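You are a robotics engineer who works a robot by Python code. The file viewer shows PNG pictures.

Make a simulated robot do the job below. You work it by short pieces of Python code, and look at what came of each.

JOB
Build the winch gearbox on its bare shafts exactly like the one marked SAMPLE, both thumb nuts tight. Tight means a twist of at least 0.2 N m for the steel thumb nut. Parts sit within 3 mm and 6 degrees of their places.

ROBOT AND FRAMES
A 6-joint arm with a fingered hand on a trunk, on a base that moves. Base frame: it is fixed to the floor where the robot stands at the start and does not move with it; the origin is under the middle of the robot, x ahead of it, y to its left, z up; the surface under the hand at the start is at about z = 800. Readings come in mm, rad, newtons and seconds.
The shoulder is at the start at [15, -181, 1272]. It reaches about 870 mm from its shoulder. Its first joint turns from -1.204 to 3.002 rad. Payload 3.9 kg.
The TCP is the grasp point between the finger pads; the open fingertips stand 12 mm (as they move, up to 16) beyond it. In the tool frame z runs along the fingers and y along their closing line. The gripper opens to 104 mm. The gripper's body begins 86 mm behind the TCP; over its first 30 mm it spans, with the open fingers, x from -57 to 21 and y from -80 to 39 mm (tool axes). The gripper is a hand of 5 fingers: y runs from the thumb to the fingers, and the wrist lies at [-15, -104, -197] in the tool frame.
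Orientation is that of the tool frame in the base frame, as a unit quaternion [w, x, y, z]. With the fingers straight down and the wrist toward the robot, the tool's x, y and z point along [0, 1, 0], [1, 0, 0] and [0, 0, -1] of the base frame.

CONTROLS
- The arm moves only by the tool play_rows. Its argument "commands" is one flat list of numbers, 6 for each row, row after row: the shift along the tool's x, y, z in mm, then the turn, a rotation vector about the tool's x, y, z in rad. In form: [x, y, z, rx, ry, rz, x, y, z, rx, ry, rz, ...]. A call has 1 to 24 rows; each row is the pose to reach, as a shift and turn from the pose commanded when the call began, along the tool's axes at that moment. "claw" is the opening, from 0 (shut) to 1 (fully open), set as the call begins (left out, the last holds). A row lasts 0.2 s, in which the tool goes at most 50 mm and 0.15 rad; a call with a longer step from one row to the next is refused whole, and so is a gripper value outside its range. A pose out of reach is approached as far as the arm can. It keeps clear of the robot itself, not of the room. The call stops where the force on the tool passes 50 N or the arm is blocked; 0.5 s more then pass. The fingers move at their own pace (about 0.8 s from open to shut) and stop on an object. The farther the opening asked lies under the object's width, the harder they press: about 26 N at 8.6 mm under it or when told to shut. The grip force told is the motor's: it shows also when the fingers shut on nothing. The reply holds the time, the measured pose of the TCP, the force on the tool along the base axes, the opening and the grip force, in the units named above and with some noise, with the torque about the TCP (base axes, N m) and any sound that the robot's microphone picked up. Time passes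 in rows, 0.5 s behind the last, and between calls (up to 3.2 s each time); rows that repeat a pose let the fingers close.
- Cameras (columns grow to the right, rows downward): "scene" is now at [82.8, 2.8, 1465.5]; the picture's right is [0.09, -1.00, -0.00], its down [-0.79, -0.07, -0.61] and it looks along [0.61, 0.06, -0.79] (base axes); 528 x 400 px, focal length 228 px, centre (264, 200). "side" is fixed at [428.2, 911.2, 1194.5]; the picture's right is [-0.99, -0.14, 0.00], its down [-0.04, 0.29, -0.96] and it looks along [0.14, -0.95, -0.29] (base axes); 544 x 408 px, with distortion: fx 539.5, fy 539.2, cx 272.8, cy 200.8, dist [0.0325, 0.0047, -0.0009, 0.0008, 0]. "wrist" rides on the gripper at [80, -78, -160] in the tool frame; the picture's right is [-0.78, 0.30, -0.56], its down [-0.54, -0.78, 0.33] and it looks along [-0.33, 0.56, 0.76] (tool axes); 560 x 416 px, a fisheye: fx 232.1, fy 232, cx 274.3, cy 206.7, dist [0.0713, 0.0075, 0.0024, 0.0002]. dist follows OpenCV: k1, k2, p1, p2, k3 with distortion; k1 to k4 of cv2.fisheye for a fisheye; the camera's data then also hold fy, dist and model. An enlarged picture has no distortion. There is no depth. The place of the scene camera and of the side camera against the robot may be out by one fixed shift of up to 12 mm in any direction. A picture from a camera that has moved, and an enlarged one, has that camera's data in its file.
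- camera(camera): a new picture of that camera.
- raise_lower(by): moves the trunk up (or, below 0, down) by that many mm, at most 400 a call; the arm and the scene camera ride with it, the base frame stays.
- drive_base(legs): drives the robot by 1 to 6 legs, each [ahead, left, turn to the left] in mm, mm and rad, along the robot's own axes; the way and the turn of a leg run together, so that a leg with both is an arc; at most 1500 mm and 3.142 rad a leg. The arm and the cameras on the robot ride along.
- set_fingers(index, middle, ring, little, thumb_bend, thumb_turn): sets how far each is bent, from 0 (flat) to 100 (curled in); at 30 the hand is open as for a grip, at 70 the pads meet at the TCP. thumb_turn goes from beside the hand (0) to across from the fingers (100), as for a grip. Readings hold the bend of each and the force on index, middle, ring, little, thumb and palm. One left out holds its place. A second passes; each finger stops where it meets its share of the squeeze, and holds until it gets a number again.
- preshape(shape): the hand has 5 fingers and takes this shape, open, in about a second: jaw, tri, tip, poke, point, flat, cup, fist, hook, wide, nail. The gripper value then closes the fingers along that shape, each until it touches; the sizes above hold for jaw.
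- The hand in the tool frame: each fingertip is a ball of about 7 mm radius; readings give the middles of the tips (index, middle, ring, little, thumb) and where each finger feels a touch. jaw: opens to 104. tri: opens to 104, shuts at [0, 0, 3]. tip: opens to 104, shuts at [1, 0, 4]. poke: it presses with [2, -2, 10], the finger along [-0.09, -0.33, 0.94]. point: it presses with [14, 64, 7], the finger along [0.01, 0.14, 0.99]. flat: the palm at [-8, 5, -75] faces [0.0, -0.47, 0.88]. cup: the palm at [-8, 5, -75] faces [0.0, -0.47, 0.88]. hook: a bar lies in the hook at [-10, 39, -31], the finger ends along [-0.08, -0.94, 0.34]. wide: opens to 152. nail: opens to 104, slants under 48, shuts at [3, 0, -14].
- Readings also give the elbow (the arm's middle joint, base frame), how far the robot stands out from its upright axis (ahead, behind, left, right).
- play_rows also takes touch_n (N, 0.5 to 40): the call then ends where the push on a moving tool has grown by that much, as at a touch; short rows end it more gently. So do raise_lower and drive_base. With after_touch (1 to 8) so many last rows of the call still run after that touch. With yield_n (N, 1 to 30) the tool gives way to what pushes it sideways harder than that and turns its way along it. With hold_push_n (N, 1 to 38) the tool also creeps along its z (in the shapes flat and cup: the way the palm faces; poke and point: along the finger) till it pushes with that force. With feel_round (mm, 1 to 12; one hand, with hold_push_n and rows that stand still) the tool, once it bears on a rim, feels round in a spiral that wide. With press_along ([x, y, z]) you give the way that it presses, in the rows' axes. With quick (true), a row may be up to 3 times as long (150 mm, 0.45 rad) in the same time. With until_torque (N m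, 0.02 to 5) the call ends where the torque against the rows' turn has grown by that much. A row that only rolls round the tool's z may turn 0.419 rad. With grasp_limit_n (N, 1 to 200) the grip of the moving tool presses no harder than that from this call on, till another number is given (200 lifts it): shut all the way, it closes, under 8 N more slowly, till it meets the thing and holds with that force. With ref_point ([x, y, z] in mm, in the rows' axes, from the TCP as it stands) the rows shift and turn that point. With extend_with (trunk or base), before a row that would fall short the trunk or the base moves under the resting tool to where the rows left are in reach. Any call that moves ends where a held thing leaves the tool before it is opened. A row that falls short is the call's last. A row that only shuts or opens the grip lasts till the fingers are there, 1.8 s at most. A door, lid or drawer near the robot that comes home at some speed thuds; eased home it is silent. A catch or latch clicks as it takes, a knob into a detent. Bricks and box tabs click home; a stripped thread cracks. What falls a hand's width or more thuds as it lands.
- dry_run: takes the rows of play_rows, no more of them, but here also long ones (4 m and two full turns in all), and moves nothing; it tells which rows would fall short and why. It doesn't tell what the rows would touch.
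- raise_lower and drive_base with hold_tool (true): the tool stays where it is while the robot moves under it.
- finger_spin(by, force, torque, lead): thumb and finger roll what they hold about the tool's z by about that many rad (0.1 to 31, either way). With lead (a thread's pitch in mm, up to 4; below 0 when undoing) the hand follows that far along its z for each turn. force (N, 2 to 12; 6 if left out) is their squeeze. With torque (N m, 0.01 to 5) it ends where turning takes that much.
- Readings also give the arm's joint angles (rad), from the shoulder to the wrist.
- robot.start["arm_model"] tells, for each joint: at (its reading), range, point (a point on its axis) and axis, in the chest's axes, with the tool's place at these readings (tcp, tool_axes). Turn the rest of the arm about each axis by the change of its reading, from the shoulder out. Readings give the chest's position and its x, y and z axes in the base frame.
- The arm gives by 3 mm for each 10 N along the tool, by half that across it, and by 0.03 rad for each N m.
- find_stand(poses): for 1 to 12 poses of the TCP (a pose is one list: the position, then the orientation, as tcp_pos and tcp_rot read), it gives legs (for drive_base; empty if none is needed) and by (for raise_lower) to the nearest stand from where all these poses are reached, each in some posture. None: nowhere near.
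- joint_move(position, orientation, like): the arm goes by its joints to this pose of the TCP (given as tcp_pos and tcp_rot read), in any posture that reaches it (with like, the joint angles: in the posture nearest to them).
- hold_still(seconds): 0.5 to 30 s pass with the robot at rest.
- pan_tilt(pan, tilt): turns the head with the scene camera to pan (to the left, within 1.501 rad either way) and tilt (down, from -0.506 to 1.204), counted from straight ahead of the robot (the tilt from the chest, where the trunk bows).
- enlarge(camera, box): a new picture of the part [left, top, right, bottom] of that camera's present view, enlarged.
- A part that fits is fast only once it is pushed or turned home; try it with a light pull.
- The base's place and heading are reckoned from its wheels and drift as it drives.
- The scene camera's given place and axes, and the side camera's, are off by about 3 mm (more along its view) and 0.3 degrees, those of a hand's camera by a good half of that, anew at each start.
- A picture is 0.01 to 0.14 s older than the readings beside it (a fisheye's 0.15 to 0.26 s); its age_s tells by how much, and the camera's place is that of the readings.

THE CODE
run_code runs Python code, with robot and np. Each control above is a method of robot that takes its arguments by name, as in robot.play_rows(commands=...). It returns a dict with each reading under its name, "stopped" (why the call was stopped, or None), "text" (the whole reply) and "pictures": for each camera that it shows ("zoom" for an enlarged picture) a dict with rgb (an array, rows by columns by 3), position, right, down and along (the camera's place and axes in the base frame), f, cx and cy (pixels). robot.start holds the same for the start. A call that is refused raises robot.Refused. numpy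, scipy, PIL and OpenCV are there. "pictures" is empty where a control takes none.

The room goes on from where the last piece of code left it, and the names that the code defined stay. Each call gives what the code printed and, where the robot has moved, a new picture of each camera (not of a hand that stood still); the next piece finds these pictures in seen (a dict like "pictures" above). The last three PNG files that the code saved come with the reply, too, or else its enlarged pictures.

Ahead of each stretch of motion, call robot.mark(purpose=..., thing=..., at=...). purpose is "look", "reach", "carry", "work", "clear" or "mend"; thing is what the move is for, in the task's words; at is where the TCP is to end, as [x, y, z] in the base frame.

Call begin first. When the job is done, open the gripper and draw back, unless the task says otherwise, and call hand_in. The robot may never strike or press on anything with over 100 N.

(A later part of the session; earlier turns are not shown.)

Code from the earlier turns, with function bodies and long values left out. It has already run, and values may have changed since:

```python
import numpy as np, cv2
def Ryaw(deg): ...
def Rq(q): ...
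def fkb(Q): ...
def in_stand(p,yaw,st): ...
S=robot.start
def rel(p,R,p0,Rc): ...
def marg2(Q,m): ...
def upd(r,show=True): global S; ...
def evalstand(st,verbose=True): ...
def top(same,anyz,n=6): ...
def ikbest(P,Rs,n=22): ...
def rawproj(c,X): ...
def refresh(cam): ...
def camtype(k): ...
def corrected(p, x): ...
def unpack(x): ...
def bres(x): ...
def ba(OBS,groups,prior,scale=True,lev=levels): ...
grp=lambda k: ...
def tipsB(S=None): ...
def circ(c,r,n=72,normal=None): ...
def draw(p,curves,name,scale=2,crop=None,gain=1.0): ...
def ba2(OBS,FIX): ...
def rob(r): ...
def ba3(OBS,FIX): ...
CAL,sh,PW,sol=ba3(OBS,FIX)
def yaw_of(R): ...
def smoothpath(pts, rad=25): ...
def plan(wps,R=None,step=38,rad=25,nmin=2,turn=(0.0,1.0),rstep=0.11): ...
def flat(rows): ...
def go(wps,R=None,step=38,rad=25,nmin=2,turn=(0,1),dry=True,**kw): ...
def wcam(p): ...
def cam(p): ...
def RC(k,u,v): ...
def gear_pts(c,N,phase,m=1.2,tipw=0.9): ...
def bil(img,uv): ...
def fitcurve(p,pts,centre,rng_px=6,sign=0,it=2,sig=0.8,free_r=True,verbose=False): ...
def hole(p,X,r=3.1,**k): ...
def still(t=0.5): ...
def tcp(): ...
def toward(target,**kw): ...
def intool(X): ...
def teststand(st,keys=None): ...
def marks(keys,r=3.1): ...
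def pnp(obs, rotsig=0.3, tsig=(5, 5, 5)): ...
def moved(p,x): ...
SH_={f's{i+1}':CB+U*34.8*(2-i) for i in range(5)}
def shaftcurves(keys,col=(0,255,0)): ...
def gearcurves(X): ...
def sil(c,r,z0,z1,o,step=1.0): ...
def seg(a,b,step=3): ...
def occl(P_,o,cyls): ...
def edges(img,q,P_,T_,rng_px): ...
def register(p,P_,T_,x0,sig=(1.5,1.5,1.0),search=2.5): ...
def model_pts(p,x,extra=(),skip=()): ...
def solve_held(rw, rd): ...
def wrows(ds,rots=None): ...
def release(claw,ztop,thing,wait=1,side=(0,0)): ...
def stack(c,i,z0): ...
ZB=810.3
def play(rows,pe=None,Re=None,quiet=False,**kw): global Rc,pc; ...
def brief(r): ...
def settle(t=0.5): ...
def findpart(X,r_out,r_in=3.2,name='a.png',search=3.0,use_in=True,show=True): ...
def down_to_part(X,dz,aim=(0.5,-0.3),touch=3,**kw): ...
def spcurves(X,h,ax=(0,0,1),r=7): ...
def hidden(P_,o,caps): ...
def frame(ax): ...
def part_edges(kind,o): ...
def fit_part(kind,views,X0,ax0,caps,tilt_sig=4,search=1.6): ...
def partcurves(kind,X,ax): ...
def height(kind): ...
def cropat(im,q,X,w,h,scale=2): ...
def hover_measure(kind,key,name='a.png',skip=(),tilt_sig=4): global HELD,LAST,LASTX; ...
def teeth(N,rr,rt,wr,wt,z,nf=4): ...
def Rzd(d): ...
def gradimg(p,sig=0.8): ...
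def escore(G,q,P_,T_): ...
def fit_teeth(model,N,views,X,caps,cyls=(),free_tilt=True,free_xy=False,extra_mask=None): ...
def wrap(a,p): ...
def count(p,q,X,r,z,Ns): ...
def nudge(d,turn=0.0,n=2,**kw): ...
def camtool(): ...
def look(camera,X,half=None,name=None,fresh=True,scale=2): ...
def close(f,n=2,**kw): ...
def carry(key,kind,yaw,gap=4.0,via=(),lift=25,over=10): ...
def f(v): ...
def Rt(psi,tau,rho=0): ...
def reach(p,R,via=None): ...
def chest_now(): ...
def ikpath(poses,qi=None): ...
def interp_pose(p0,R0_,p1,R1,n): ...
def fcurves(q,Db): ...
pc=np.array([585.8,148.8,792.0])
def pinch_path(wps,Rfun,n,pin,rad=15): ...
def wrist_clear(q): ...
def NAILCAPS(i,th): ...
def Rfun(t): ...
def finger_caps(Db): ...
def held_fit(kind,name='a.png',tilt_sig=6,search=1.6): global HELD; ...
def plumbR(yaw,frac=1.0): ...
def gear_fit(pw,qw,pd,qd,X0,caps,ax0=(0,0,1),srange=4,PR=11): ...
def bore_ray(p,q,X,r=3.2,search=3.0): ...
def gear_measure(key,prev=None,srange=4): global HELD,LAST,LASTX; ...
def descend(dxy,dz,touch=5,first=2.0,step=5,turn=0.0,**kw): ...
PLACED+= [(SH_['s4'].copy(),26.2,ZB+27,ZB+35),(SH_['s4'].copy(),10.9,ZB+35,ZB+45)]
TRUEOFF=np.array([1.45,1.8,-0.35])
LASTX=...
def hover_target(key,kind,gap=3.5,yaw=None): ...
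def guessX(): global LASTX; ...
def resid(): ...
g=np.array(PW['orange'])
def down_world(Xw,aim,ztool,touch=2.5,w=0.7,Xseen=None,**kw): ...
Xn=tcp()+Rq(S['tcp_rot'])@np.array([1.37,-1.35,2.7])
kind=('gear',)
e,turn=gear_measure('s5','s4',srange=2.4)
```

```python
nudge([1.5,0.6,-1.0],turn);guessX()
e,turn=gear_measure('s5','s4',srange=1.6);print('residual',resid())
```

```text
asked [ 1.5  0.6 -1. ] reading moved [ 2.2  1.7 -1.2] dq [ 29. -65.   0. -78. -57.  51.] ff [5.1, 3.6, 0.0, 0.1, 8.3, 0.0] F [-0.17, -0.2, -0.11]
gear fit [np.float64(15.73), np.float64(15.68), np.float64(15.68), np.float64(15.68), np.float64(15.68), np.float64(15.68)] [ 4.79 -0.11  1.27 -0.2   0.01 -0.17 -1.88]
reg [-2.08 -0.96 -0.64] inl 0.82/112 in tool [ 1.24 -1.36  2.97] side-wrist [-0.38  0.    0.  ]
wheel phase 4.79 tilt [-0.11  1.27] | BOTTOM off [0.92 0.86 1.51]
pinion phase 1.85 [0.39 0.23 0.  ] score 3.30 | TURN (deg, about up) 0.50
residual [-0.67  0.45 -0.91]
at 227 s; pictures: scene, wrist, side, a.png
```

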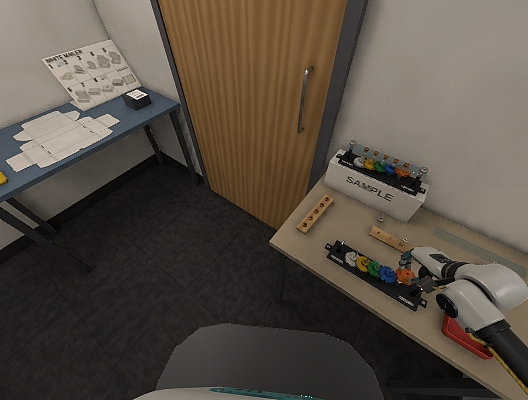

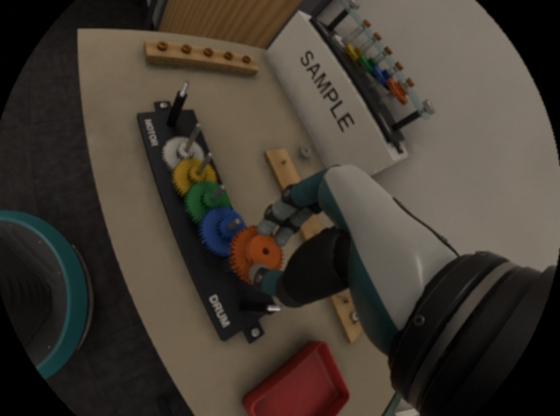

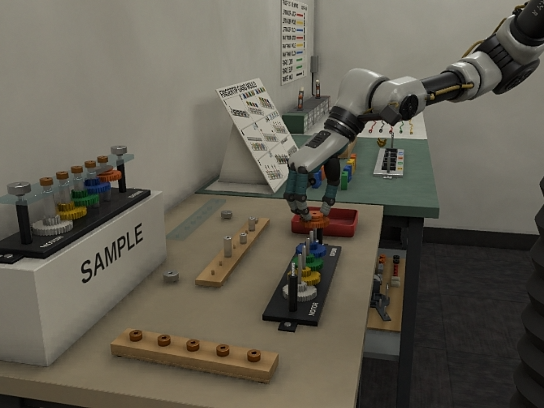

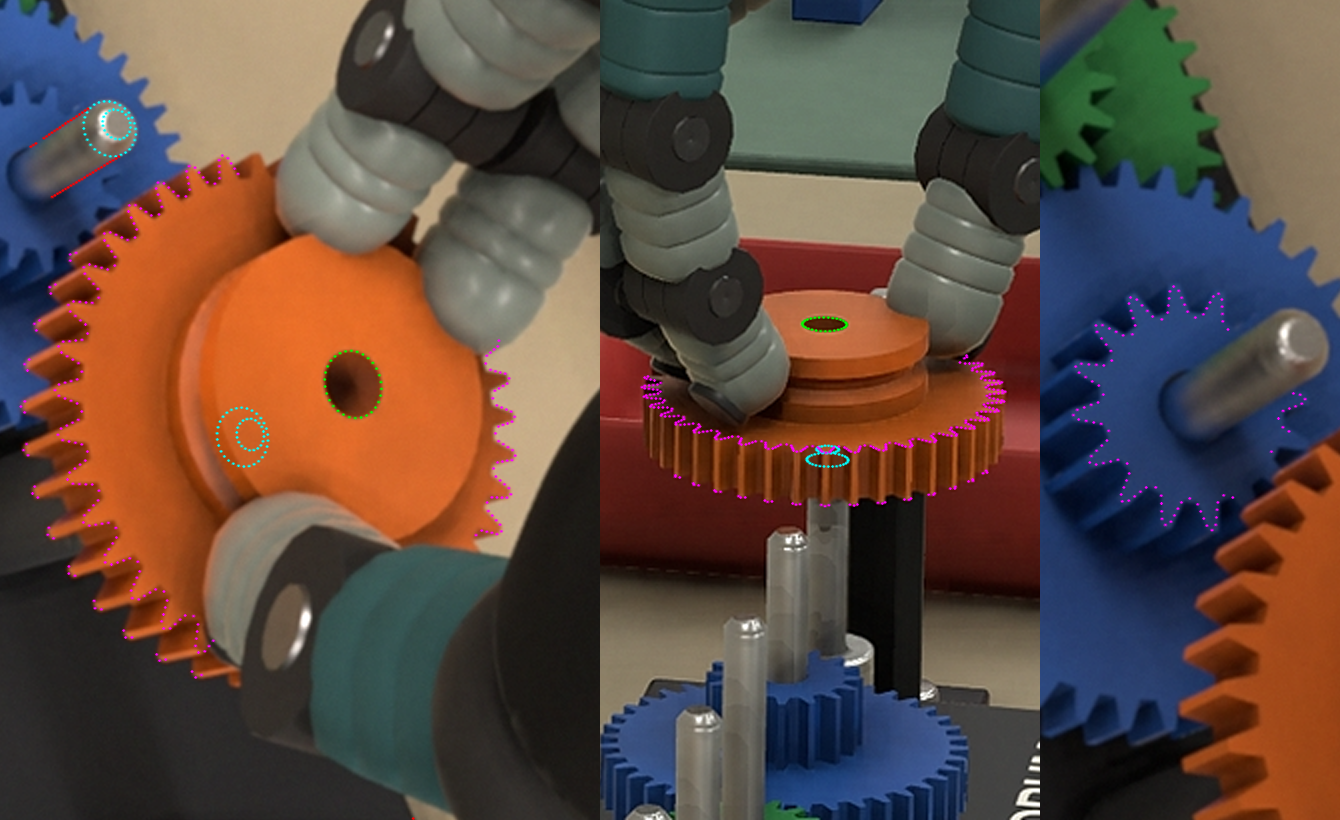

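```python
z0=pc[2];dz=e[2]+877.15-(ZB+36)+1.2
r=descend([-0.7,-0.5],dz,touch=4,first=1.2,turn=0.4)
print('went',z0-pc[2],'of',dz)
settle();print(S['mean force'],S['finger forces'])
look('wrist',tcp()-[0,0,10],60,'a.png',scale=2)
look('side',tcp()-[0,0,10],40,'b.png')
```

```text
t 230.0 | pos [488.3, 16.5, 868.2] cmd [488.    16.61 867.34] | F [-0.8, -0.4, 1.9] | w 20.4 gf 8.7 ff [4.9, 3.7, 0.0, 0.1, 8.8, 0.0] | tips [9.0, 17.0, 3.8] [1.3, -19.5, 3.7]
   > touch: [[7.3, 12.4, 3.7], [-6.2, 10.5, 4.2], -, -, [1.5, -14.9, 3.3]]
went 33.56205666799565 of 33.562056667995606
[-0.34, -0.01, -0.01] [4.8, 2.7, 0.1, 0.0, 8.6, 0.1]
at 230 s; pictures: scene, wrist, side, a.png, b.png
```

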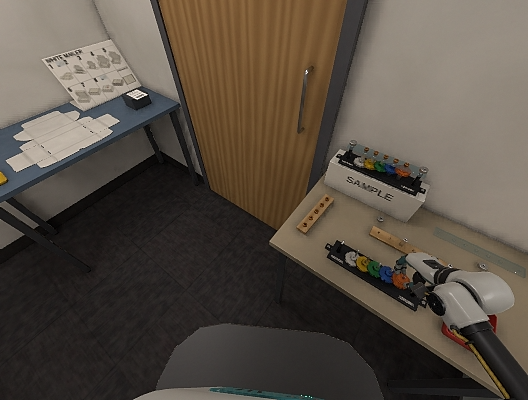

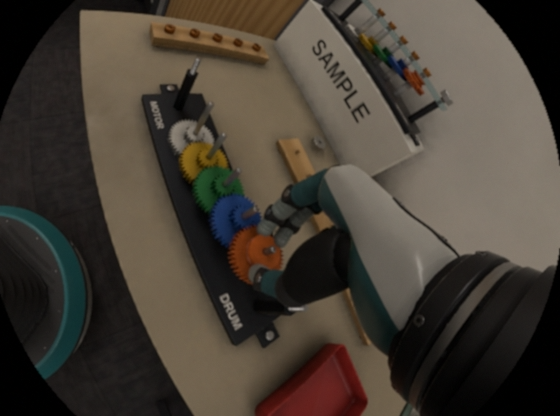

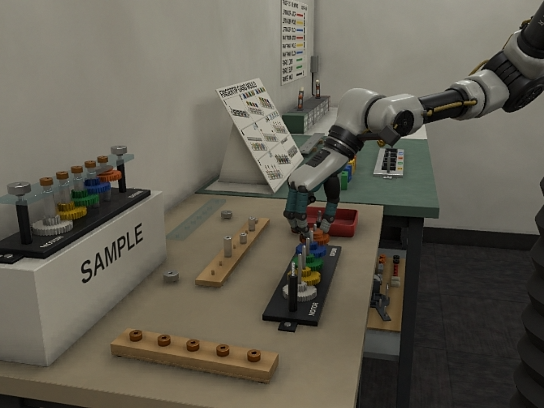

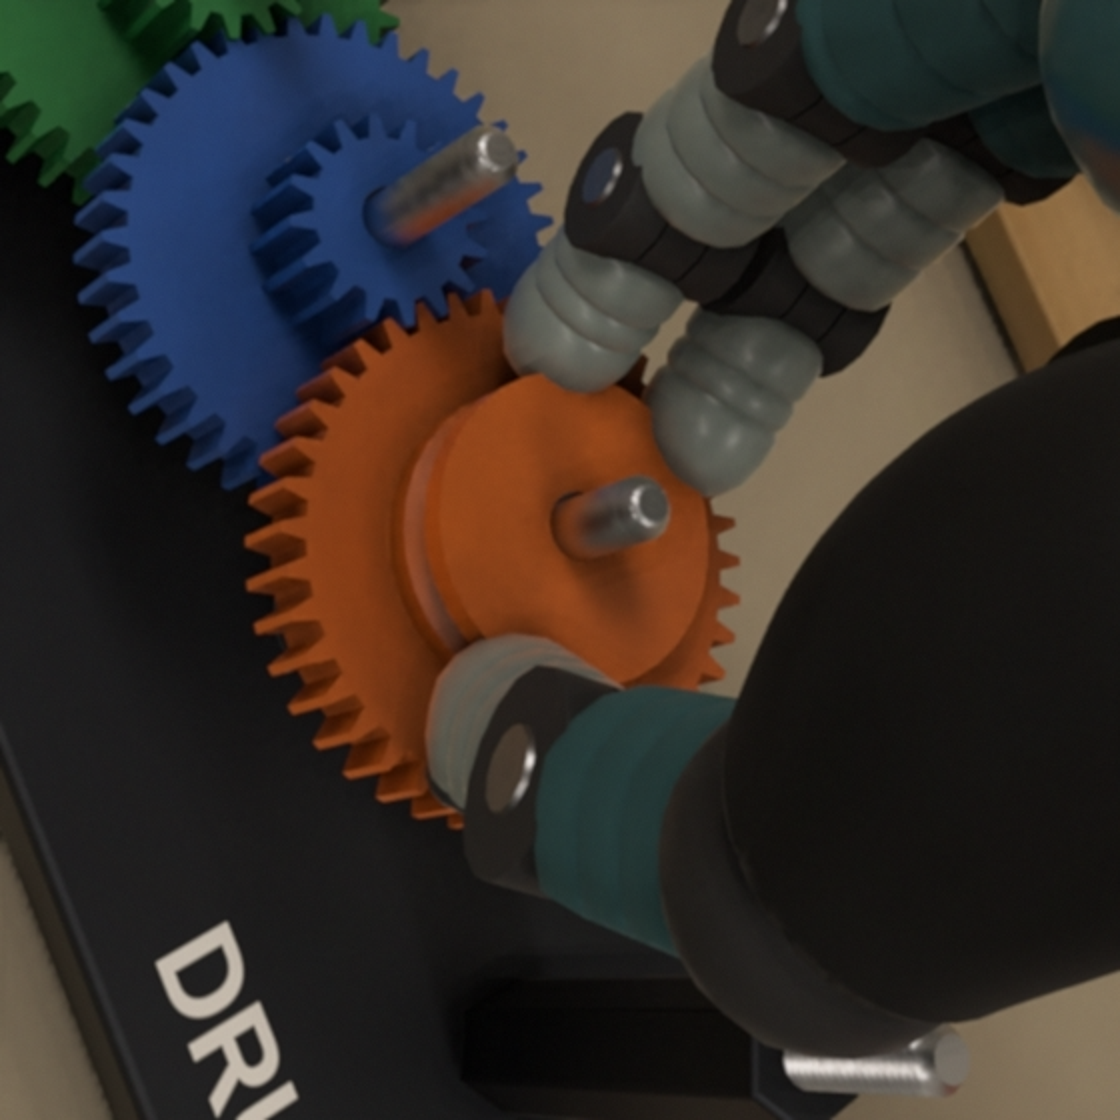

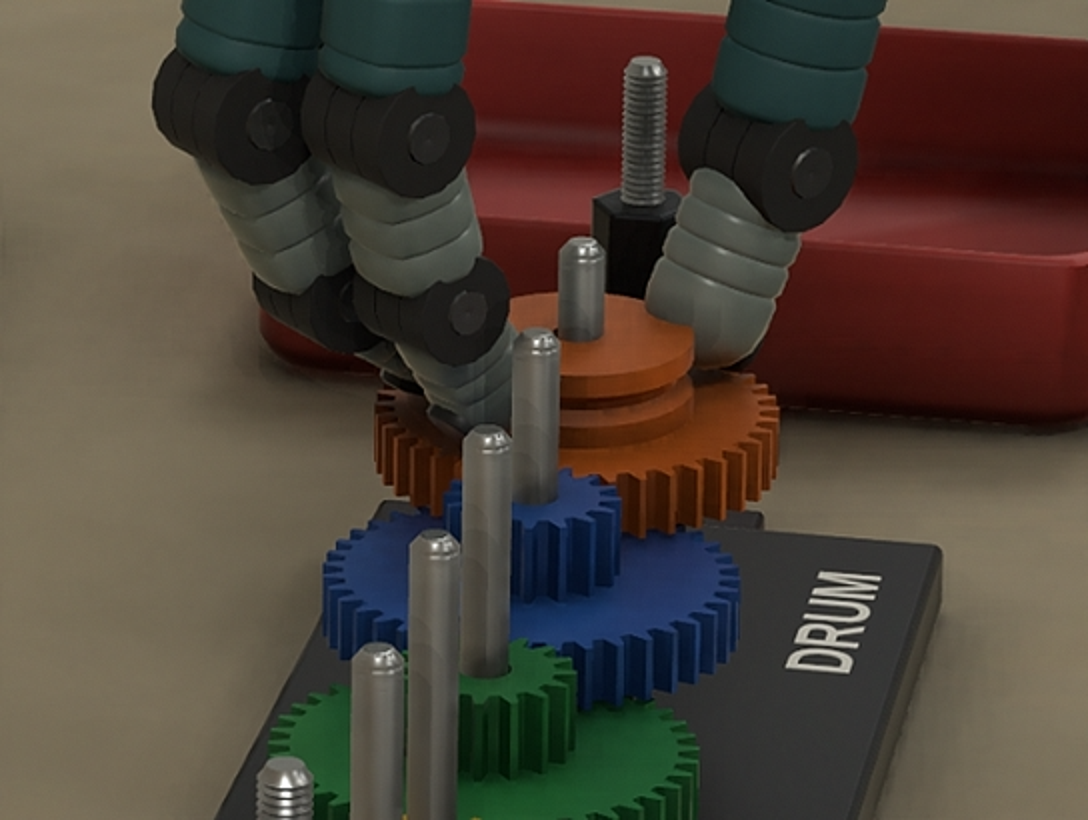

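```python
g=np.array(PW['sp4'])
print([(yw,reach(g+[0,0,0],Ryaw(yw)),reach(g+[0,0,30],Ryaw(yw))) for yw in (45,40)])
r=release(0.33,900,'orange drum gear')
PLACED+= [(SH_['s5'].copy(),26.2,ZB+36,ZB+44),(SH_['s5'].copy(),15,ZB+44,ZB+54)]
def hover_part(g,yaw,aim,above,claw,thing,via,zgrip,turn=(0.15,0.9),step=34):
    R=Ryaw(yaw);t=np.array(g,float)-R@np.array([aim[0],aim[1],above])-TRUEOFF
    robot.mark(purpose='reach',thing=thing,at=[float(g[0]),float(g[1]),float(g[2]+zgrip)])
    r=go(list(via)+[t+[0,0,14],t],R=yaw,claw=claw,rad=24,step=step,turn=turn)
    if r is not None: settle();guessX()
    return r
r=hover_part(g,42,(0.8,0),16,0.22,'18 mm spacer',[[pc[0]+55,pc[1]-15,902],[g[0]-14,g[1]+4,880]],-1)
X=findpart(g+LASTX[:3],7)
look('scene',SH_['s4']-[0,0,25],28,'b.png')
```

```text
[(45, 'ok', 'ok'), (40, 'ok', 'ok')]
t 232.2 | pos [486.5, 18.0, 899.1] cmd [488.    16.61 900.  ] | F [-0.1, -0.3, -1.5] | w 35.5 gf 0.0 ff [0.1, 0.0, 0.1, 0.0, 0.0, 0.0] | tips [8.6, 24.1, 3.8] [0.2, -24.7, 3.4]
t 235.0 | pos [626.3, -42.4, 847.4] cmd [625.77 -41.9  846.94] | F [-1.0, 0.5, 0.1] | w 22.1 gf 0.1 ff [0.0, 0.0, 0.0, 0.1, 0.0, 0.0] | tips [7.2, 19.0, 4.4] [-0.1, -19.6, 3.2]
part [624.99 -42.15 831.3 ] in tool [ 1.12 -0.7  15.99] score 3.49
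at 236 s; pictures: scene, wrist, side, a.png, b.png
```

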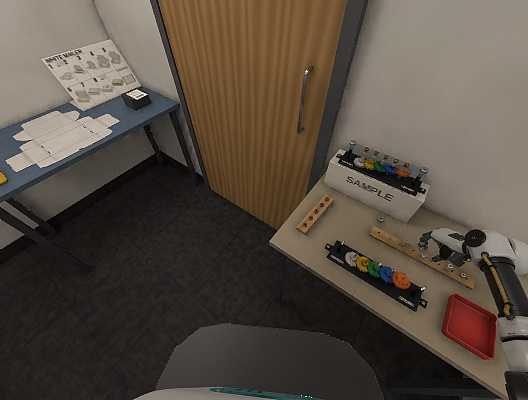

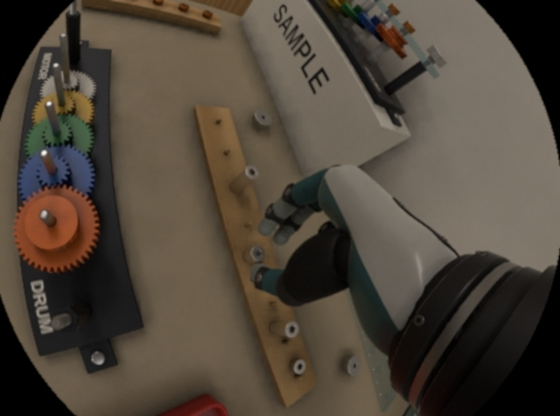

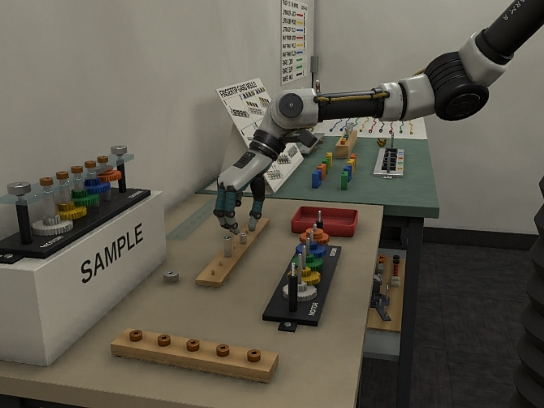

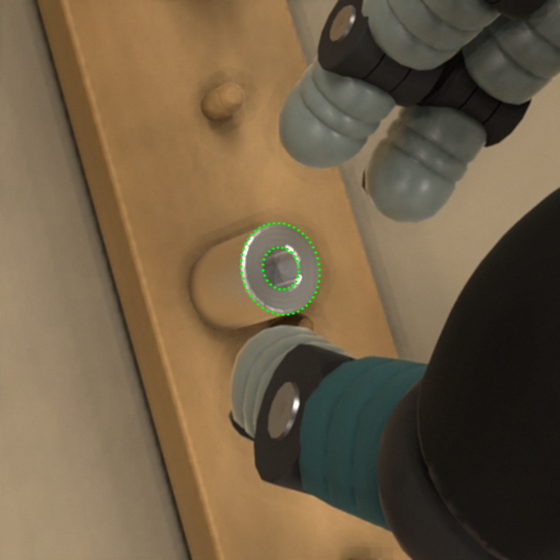

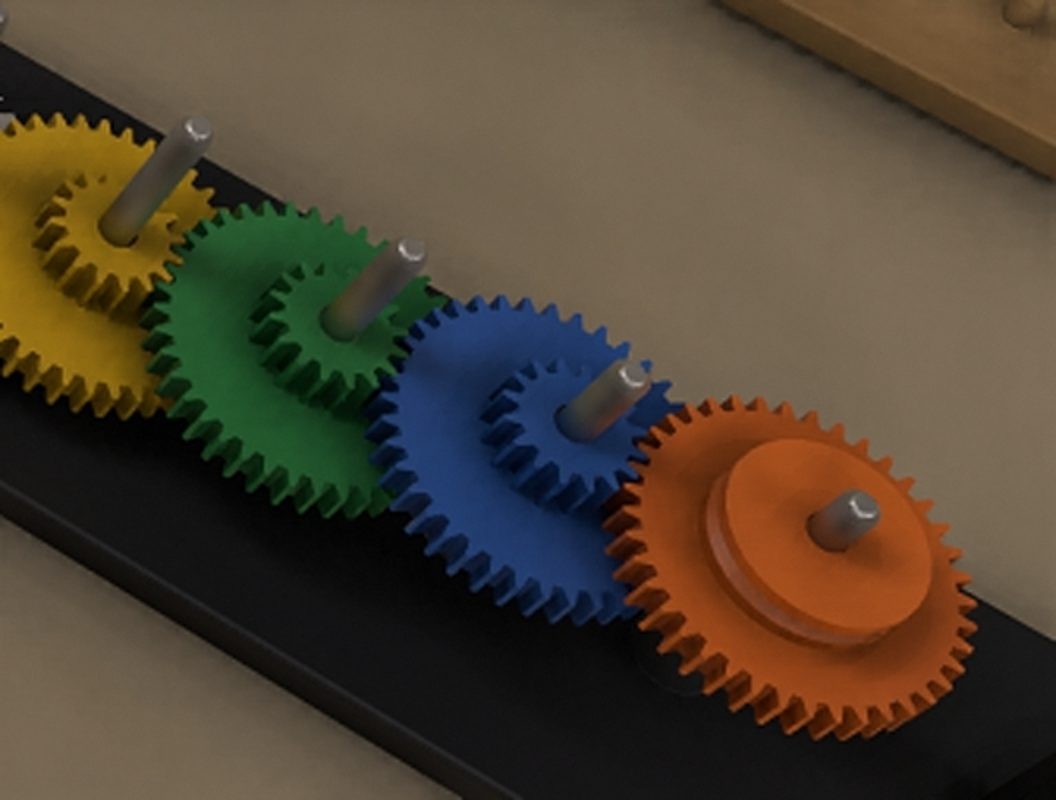

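```python
r=down_world(g,(0.8,0.0),-1.5,Xseen=X,w=0.5)
settle();guessX();X=findpart(g+LASTX[:3],7);print(S['fingertips'],S['finger forces'])
```

```text
by map [625.77 -41.9  829.44] by sight [625.04 -42.13 829.44]
t 237.2 | pos [624.8, -42.5, 827.6] cmd [625.41 -42.02 829.44] | F [-1.0, 0.2, -0.7] | w 22.1 gf 0.0 ff [0.1, 0.0, 0.1, 0.0, 0.0, 0.0] | tips [7.2, 19.0, 4.4] [-0.1, -19.6, 3.2]
part [624.52 -41.79 829.1 ] in tool [ 0.63  0.06 -1.5 ] score 3.57
[[7.2, 19.0, 4.4], [-9.4, 19.4, 3.7], [-23.8, -7.2, -55.2], [-36.1, -7.9, -62.4], [-0.1, -19.6, 3.2]] [0.0, 0.0, 0.0, 0.0, 0.0, 0.1]
at 238 s; pictures: scene, wrist, side, a.png
```

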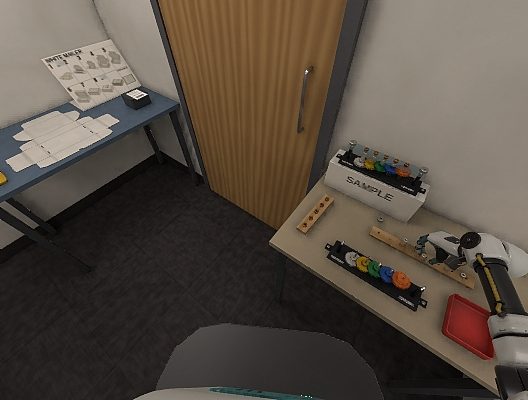

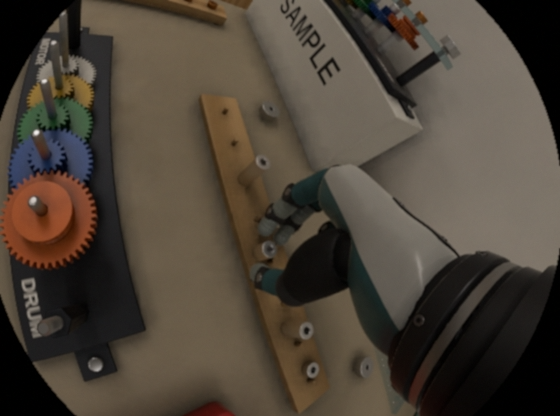

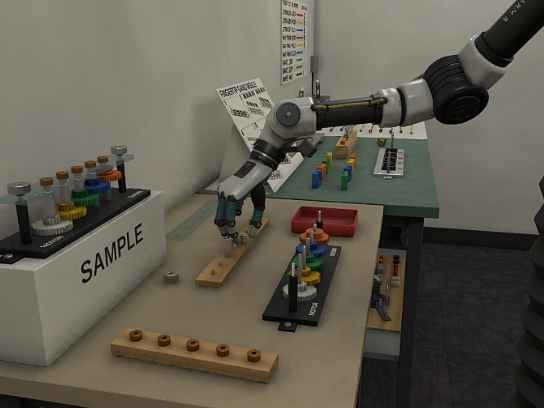

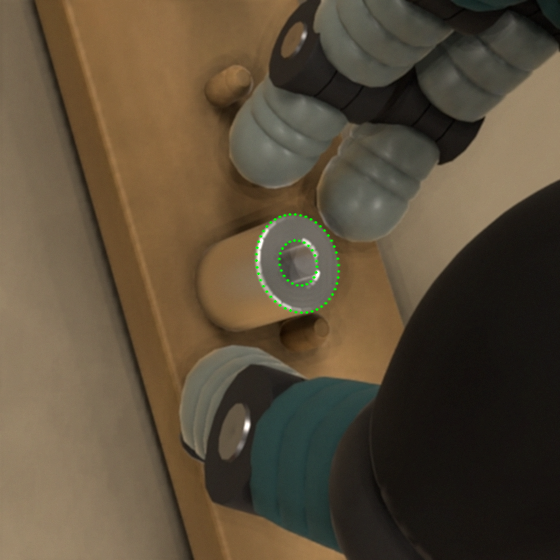

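```python
ok=close(8);print(ok,S['fingertips'])
kind=('spacer',18);guessX()
HELD=(np.array([0.8,0.0,-1.5]),np.array([0,0,-1.0]))
held_fit(kind,search=2.5)
```

```text
t 239.1 | pos [624.8, -42.4, 827.7] cmd [625.41 -42.02 829.44] | F [-0.7, 0.2, 0.4] | w 5.3 gf 8.5 ff [3.7, 3.5, 0.1, 0.1, 6.8, 0.1] | tips [9.7, 10.7, 4.0] [0.2, -9.6, 2.7]
   > mean force: [-0.01, -0.19, 0.23]
   > touch: [[4.9, 7.0, 4.5], [-4.4, 7.1, 3.9], -, -, [-0.2, -2.7, 3.1]]
True [[9.7, 10.7, 4.0], [-8.5, 11.2, 4.1], [-25.0, -7.5, -58.7], [-36.1, -7.7, -65.3], [0.2, -9.6, 2.7]]
slide 0.02 inl ['0.71/69', '0.86/57'] | tilt deg [2.61 1.98] | in tool [-0.08  2.59 -1.39] [-0.47  3.35]
at 239 s; pictures: scene, wrist, side, a.png
```

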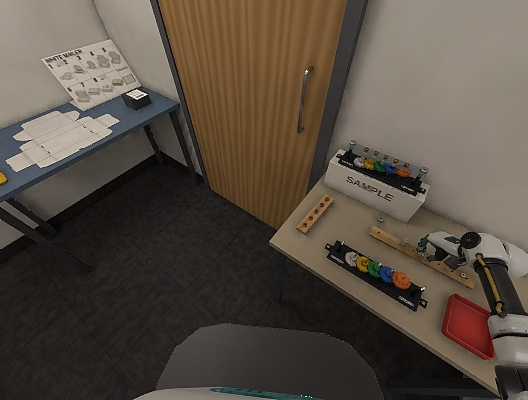

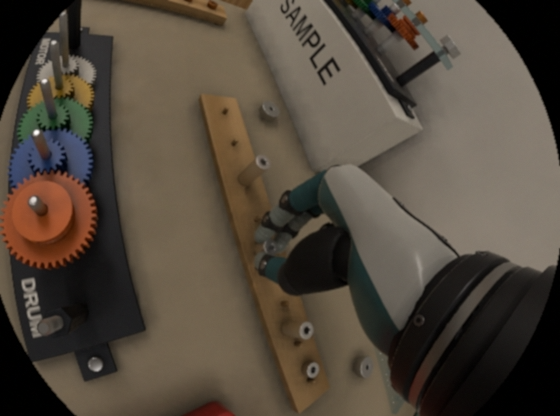

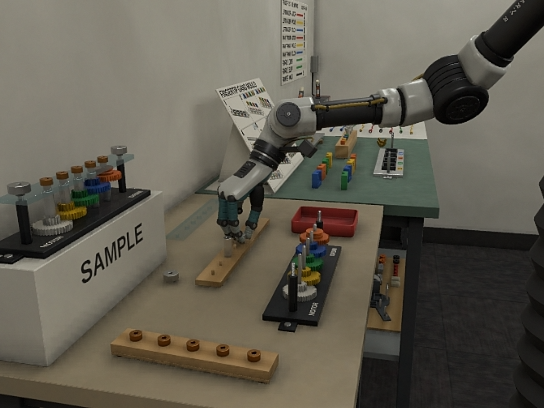

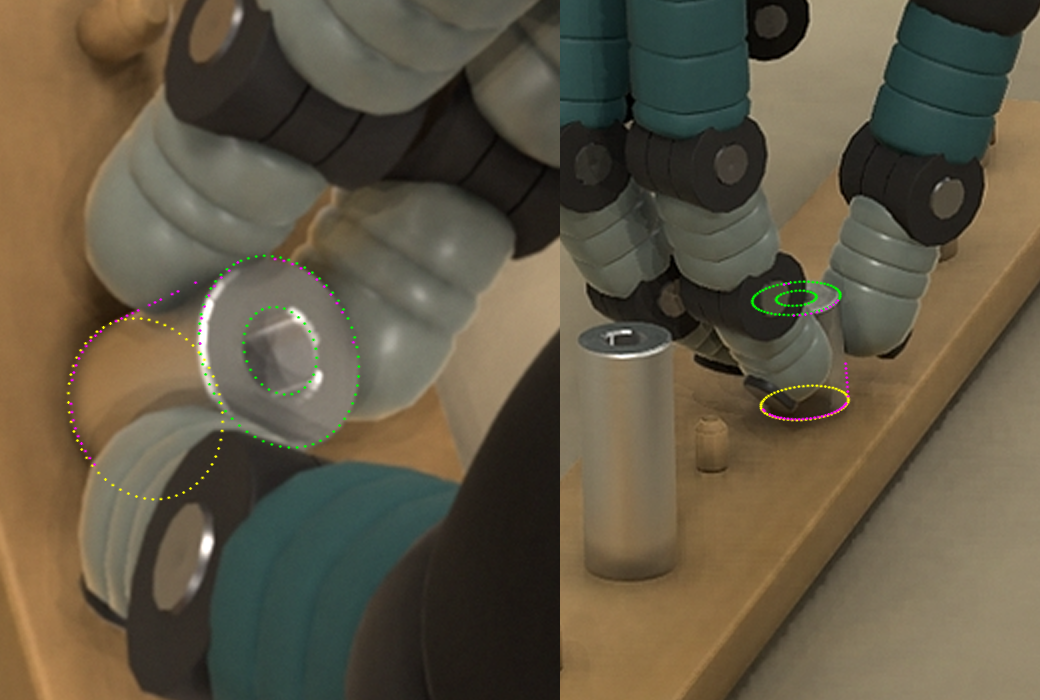

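```python
robot.mark(purpose='carry',thing='18 mm spacer',at=[492.0,86.5,863.0])
r=carry('s3',kind,plumbR(38,0.8),gap=3.5,over=7,lift=22)
print(S['finger forces']);guessX()
e=hover_measure(kind,'s3');print('residual',resid())
```

```text
t 242.4 | pos [489.6, 84.7, 895.6] cmd [489.75  84.45 897.49] | F [0.1, -0.1, -0.2] | w 4.5 gf 7.5 ff [4.6, 4.0, 0.0, 0.0, 7.1, 0.1] | tips [8.9, 10.0, 4.2] [0.2, -9.6, 2.7]
   > touch: [[4.0, 5.8, 3.9], [-6.1, 7.4, 3.1], -, -, [-0.2, -3.2, 2.9]]
[4.6, 4.0, 0.1, 0.0, 7.0, 0.0]
reg [-0.92 -2.06 -0.32] inl 0.85/136 | slide 0.75 inl ['0.81/58', '0.58/59'] | tilt deg [1.29 1.93] | in tool [-0.24  2.35 -2.15]
bottom off shaft [-1.63 -0.34  2.88] top off [-1.22  0.27 20.86]
residual [-0.69  0.41 -0.92]
at 243 s; pictures: scene, wrist, side, a.png
```

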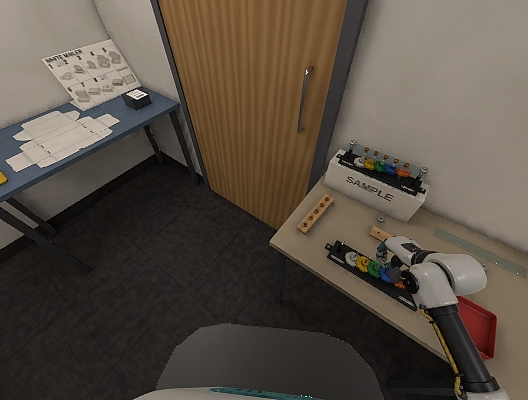

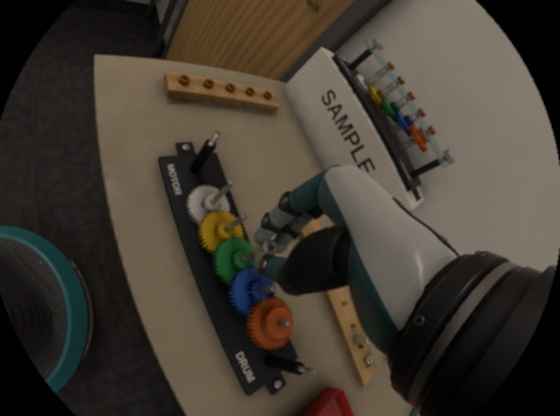

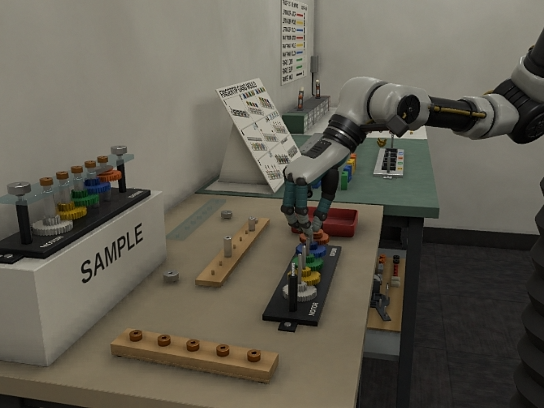

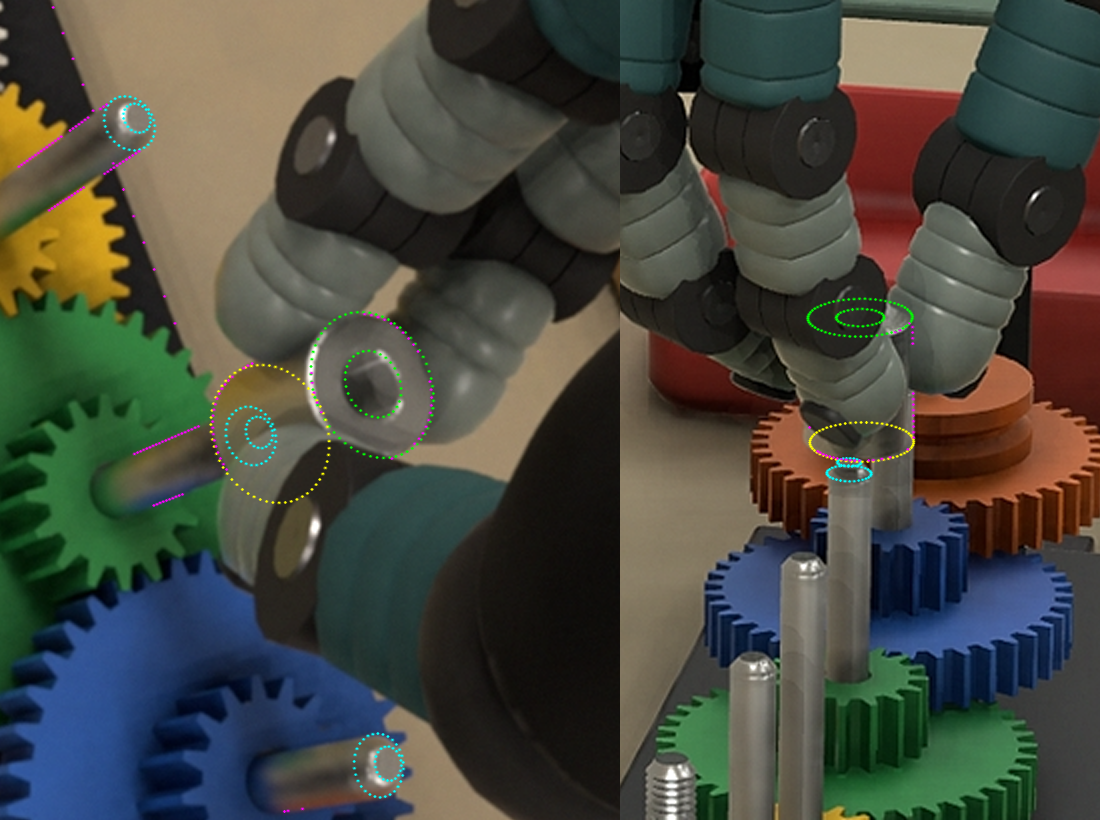

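```python
z0=pc[2];dz=e[2]+877.15-(ZB+36)-0.3
r=descend([1.0,0.25],dz,touch=3.5,first=1.6)
print('went',z0-pc[2],'of',dz,S['finger forces'])
look('wrist',tcp(),60,'a.png',scale=1)
look('side',tcp(),45,'b.png',scale=1)
```

```text
t 245.6 | pos [491.6, 85.3, 863.9] cmd [490.75  84.7  864.06] | F [-1.4, -0.2, 0.2] | w 4.6 gf 7.6 ff [5.5, 3.9, 0.0, 0.1, 7.3, 0.0] | tips [7.4, 8.4, 4.5] [-0.9, -9.7, 2.6]
   > touch: [[5.2, 6.4, 4.2], [-5.8, 5.5, 3.2], -, -, [-0.2, -4.1, 2.9]]
went 33.42918546174599 of 33.429185461745945 [5.5, 3.9, 0.0, 0.1, 7.3, 0.0]
at 246 s; pictures: scene, wrist, side, a.png, b.png
```

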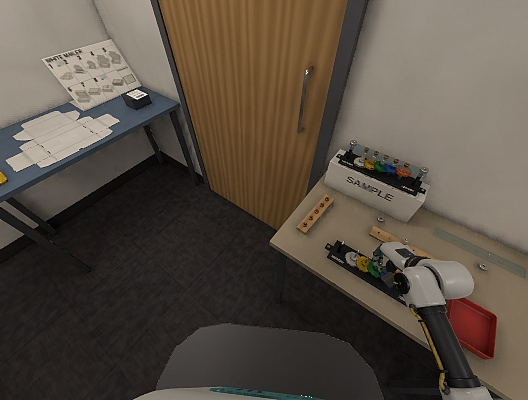

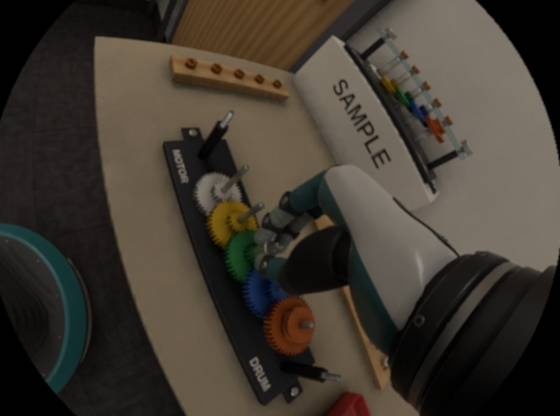

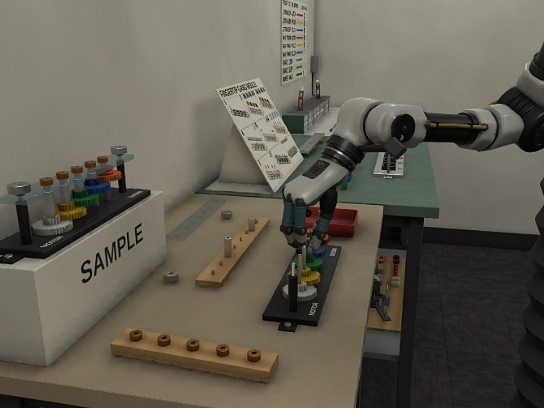

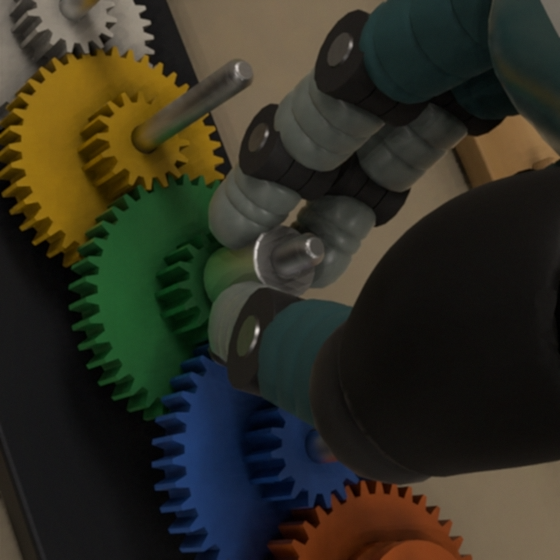

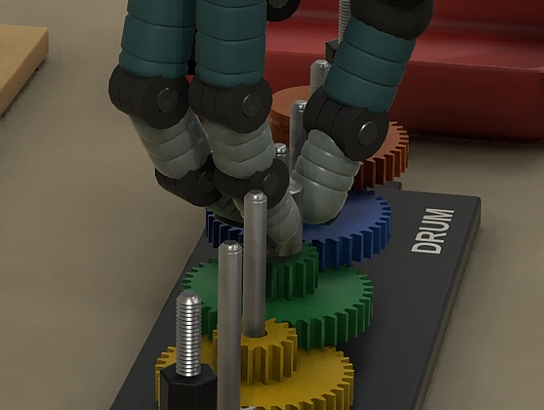

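```python
r=release(0.2,897,'18 mm spacer')
PLACED.append((SH_['s3'].copy(),7,ZB+36,ZB+54))
g=np.array(PW['sp6'])
r=hover_part(g,12,(0.4,0.6),16,0.21,'27 mm spacer',[[pc[0]+60,pc[1]-35,901],[g[0]-14,g[1]+20,888]],-4,step=36)
X=findpart(g+LASTX[:3],7)
look('scene',SH_['s3']-[0,0,25],28,'b.png',scale=1)
```

```text
t 247.3 | pos [491.0, 86.4, 896.0] cmd [490.75  84.7  897.  ] | F [1.1, -0.4, 0.4] | w 20.5 gf 0.0 ff [0.1, 0.0, 0.1, 0.1, 0.0, 0.0] | tips [7.9, 16.2, 3.9] [-0.5, -19.0, 3.2]
t 249.9 | pos [620.1, -112.9, 854.7] cmd [ 620.87 -114.07  855.93] | F [0.2, -0.7, -0.1] | w 21.0 gf 0.1 ff [0.1, 0.0, 0.0, 0.0, 0.1, 0.0] | tips [8.0, 18.1, 3.4] [-0.5, -19.0, 3.2]
part [ 620.88 -111.75  838.7 ] in tool [ 0.87  1.02 16.  ] score 4.5
at 250 s; pictures: scene, wrist, side, a.png, b.png
```

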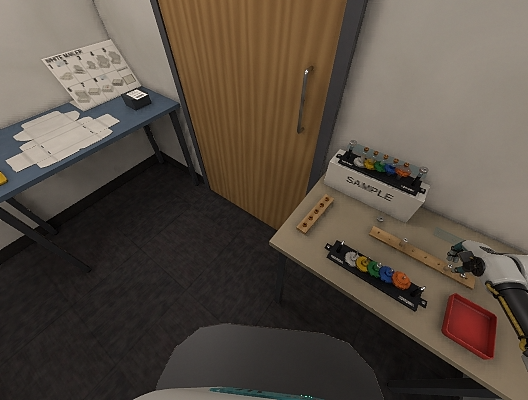

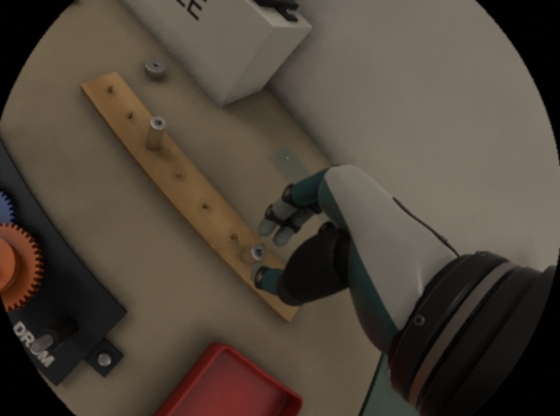

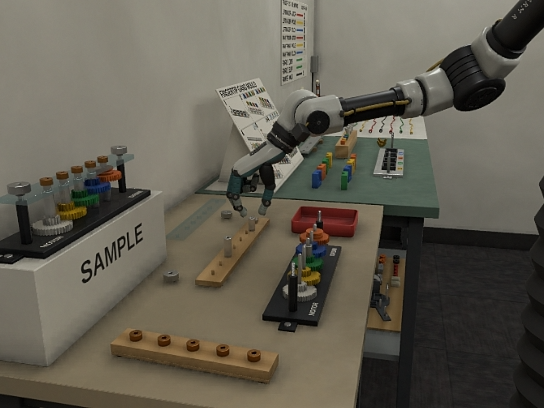

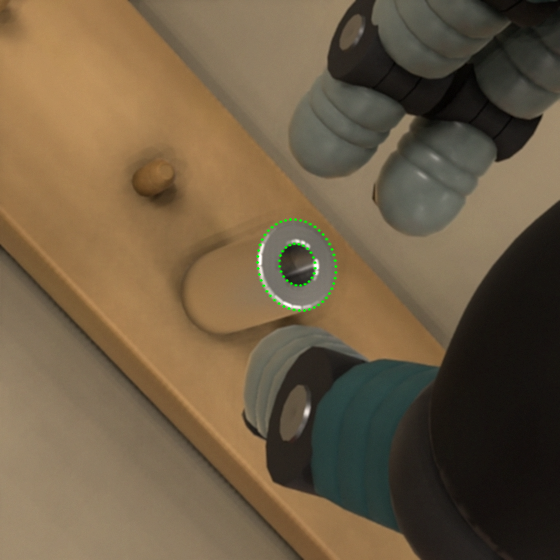

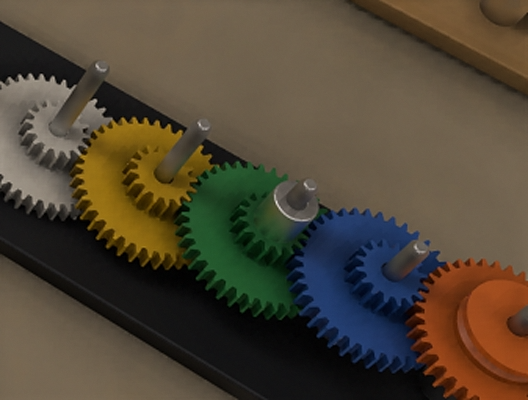

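```python
def take_spacer(g,X,h,ztool,aim=(0.4,0.6)):
    global HELD,kind
    r=down_world(g,aim,ztool,Xseen=X,w=0.5)
    if r['stopped']: return False
    guessX();X=findpart(g+LASTX[:3],7,name='b.png');d=intool(X)[:2]-np.array(aim)
    if np.abs(d).max()>1.8: print('off centre',d);return False
    ok=close(8);print(ok,S['fingertips'])
    kind=('spacer',h);guessX();HELD=(np.array([aim[0],aim[1]+0.5,ztool]),np.array([0,0,-1.0]))
    held_fit(kind,search=2.5)
    return min(S['finger forces'][0],S['finger forces'][1],S['finger forces'][4])>1.0
print(take_spacer(g,X,27,-4.5))
```

```text
by map [ 620.87 -114.07  835.43] by sight [ 621.18 -113.53  835.42]
t 252.8 | pos [621.6, -113.9, 834.6] cmd [ 621.03 -113.8   835.43] | F [-0.5, 0.3, -0.4] | w 21.0 gf 0.0 ff [0.0, 0.1, 0.1, 0.0, 0.0, 0.1] | tips [8.0, 18.1, 3.4] [-0.5, -19.0, 3.2]
part [ 622.45 -113.62  839.1 ] in tool [ 0.09  0.91 -4.5 ] score 4.37
t 254.6 | pos [621.6, -113.9, 834.4] cmd [ 621.03 -113.8   835.43] | F [0.3, 1.1, -0.5] | w 4.9 gf 7.7 ff [3.7, 4.3, 0.1, 0.1, 7.0, 0.1] | tips [9.7, 10.4, 4.4] [0.3, -10.2, 3.4]
   > mean force: [-0.2, 0.2, 0.16]
   > touch: [[5.5, 5.8, 3.4], [-4.5, 5.4, 4.1], -, -, [0.4, -5.1, 3.0]]
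True [[9.7, 10.4, 4.4], [-8.9, 8.5, 3.4], [-24.9, -6.8, -62.1], [-36.3, -7.6, -68.0], [0.3, -10.2, 3.4]]
slide 0.78 inl ['0.73/84', '0.80/97'] | tilt deg [1.44 1.5 ] | in tool [ 1.98  0.58 -5.76] [1.05 1.96]
True
at 255 s; pictures: scene, wrist, side, b.png, a.png
```

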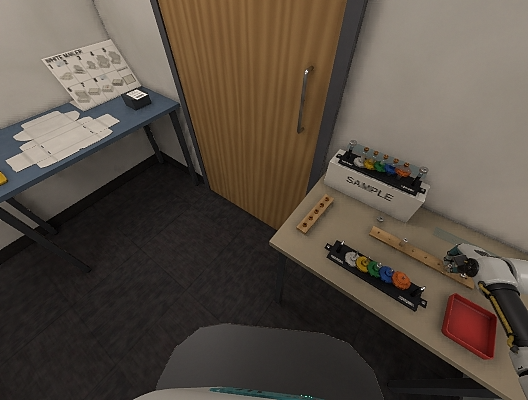

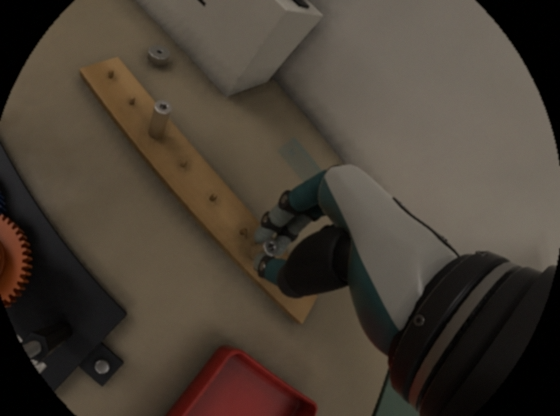

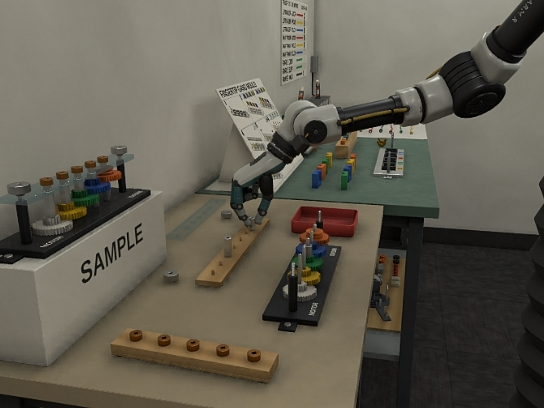

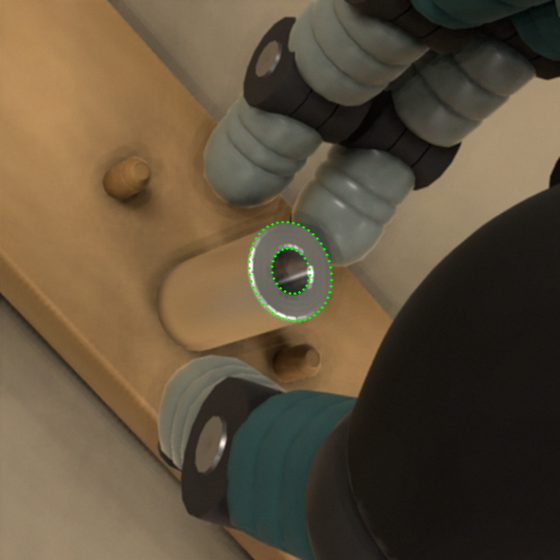

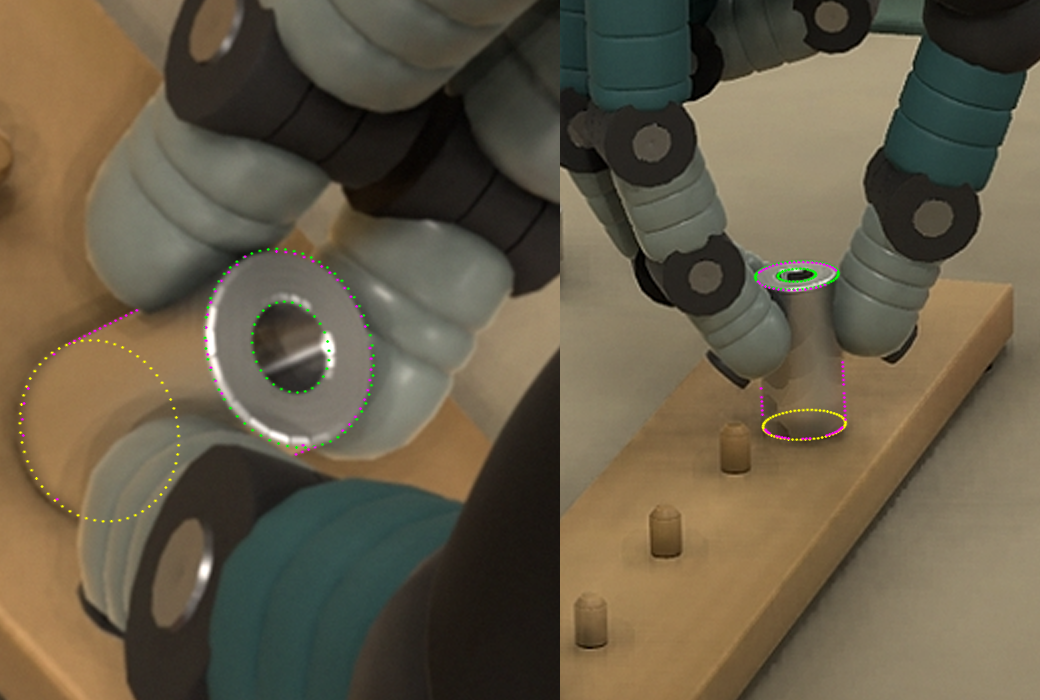

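```python
robot.mark(purpose='carry',thing='27 mm spacer',at=[496.0,121.0,860.0])
HELD=(np.array([1.5,0.9,-5.2]),HELD[1])
r=carry('s2',kind,plumbR(38,0.8),gap=3.5,over=7,lift=22)
print(S['finger forces']);guessX()
e=hover_measure(kind,'s2');print('residual',resid())
```

```text
t 258.3 | pos [496.0, 119.9, 901.8] cmd [495.2  119.1  902.75] | F [-0.3, 0.4, 0.4] | w 4.9 gf 7.7 ff [4.5, 5.0, 0.0, 0.0, 7.3, 0.0] | tips [7.7, 9.9, 3.8] [0.3, -10.2, 3.4]
   > touch: [[5.3, 6.7, 4.1], [-4.5, 4.8, 4.5], -, -, [-0.6, -5.5, 3.3]]
[4.5, 4.9, 0.1, 0.2, 7.2, 0.0]
reg [-1.21 -0.88  0.12] inl 0.83/129 | slide 0.08 inl ['0.68/84', '0.73/90'] | tilt deg [1.66 0.4 ] | in tool [ 1.36  0.91 -4.64]
bottom off shaft [-0.1  -0.09  2.17] top off [ 0.68  0.1  29.16]
residual [ 0.56 -0.02 -0.72]
at 259 s; pictures: scene, wrist, side, a.png
```

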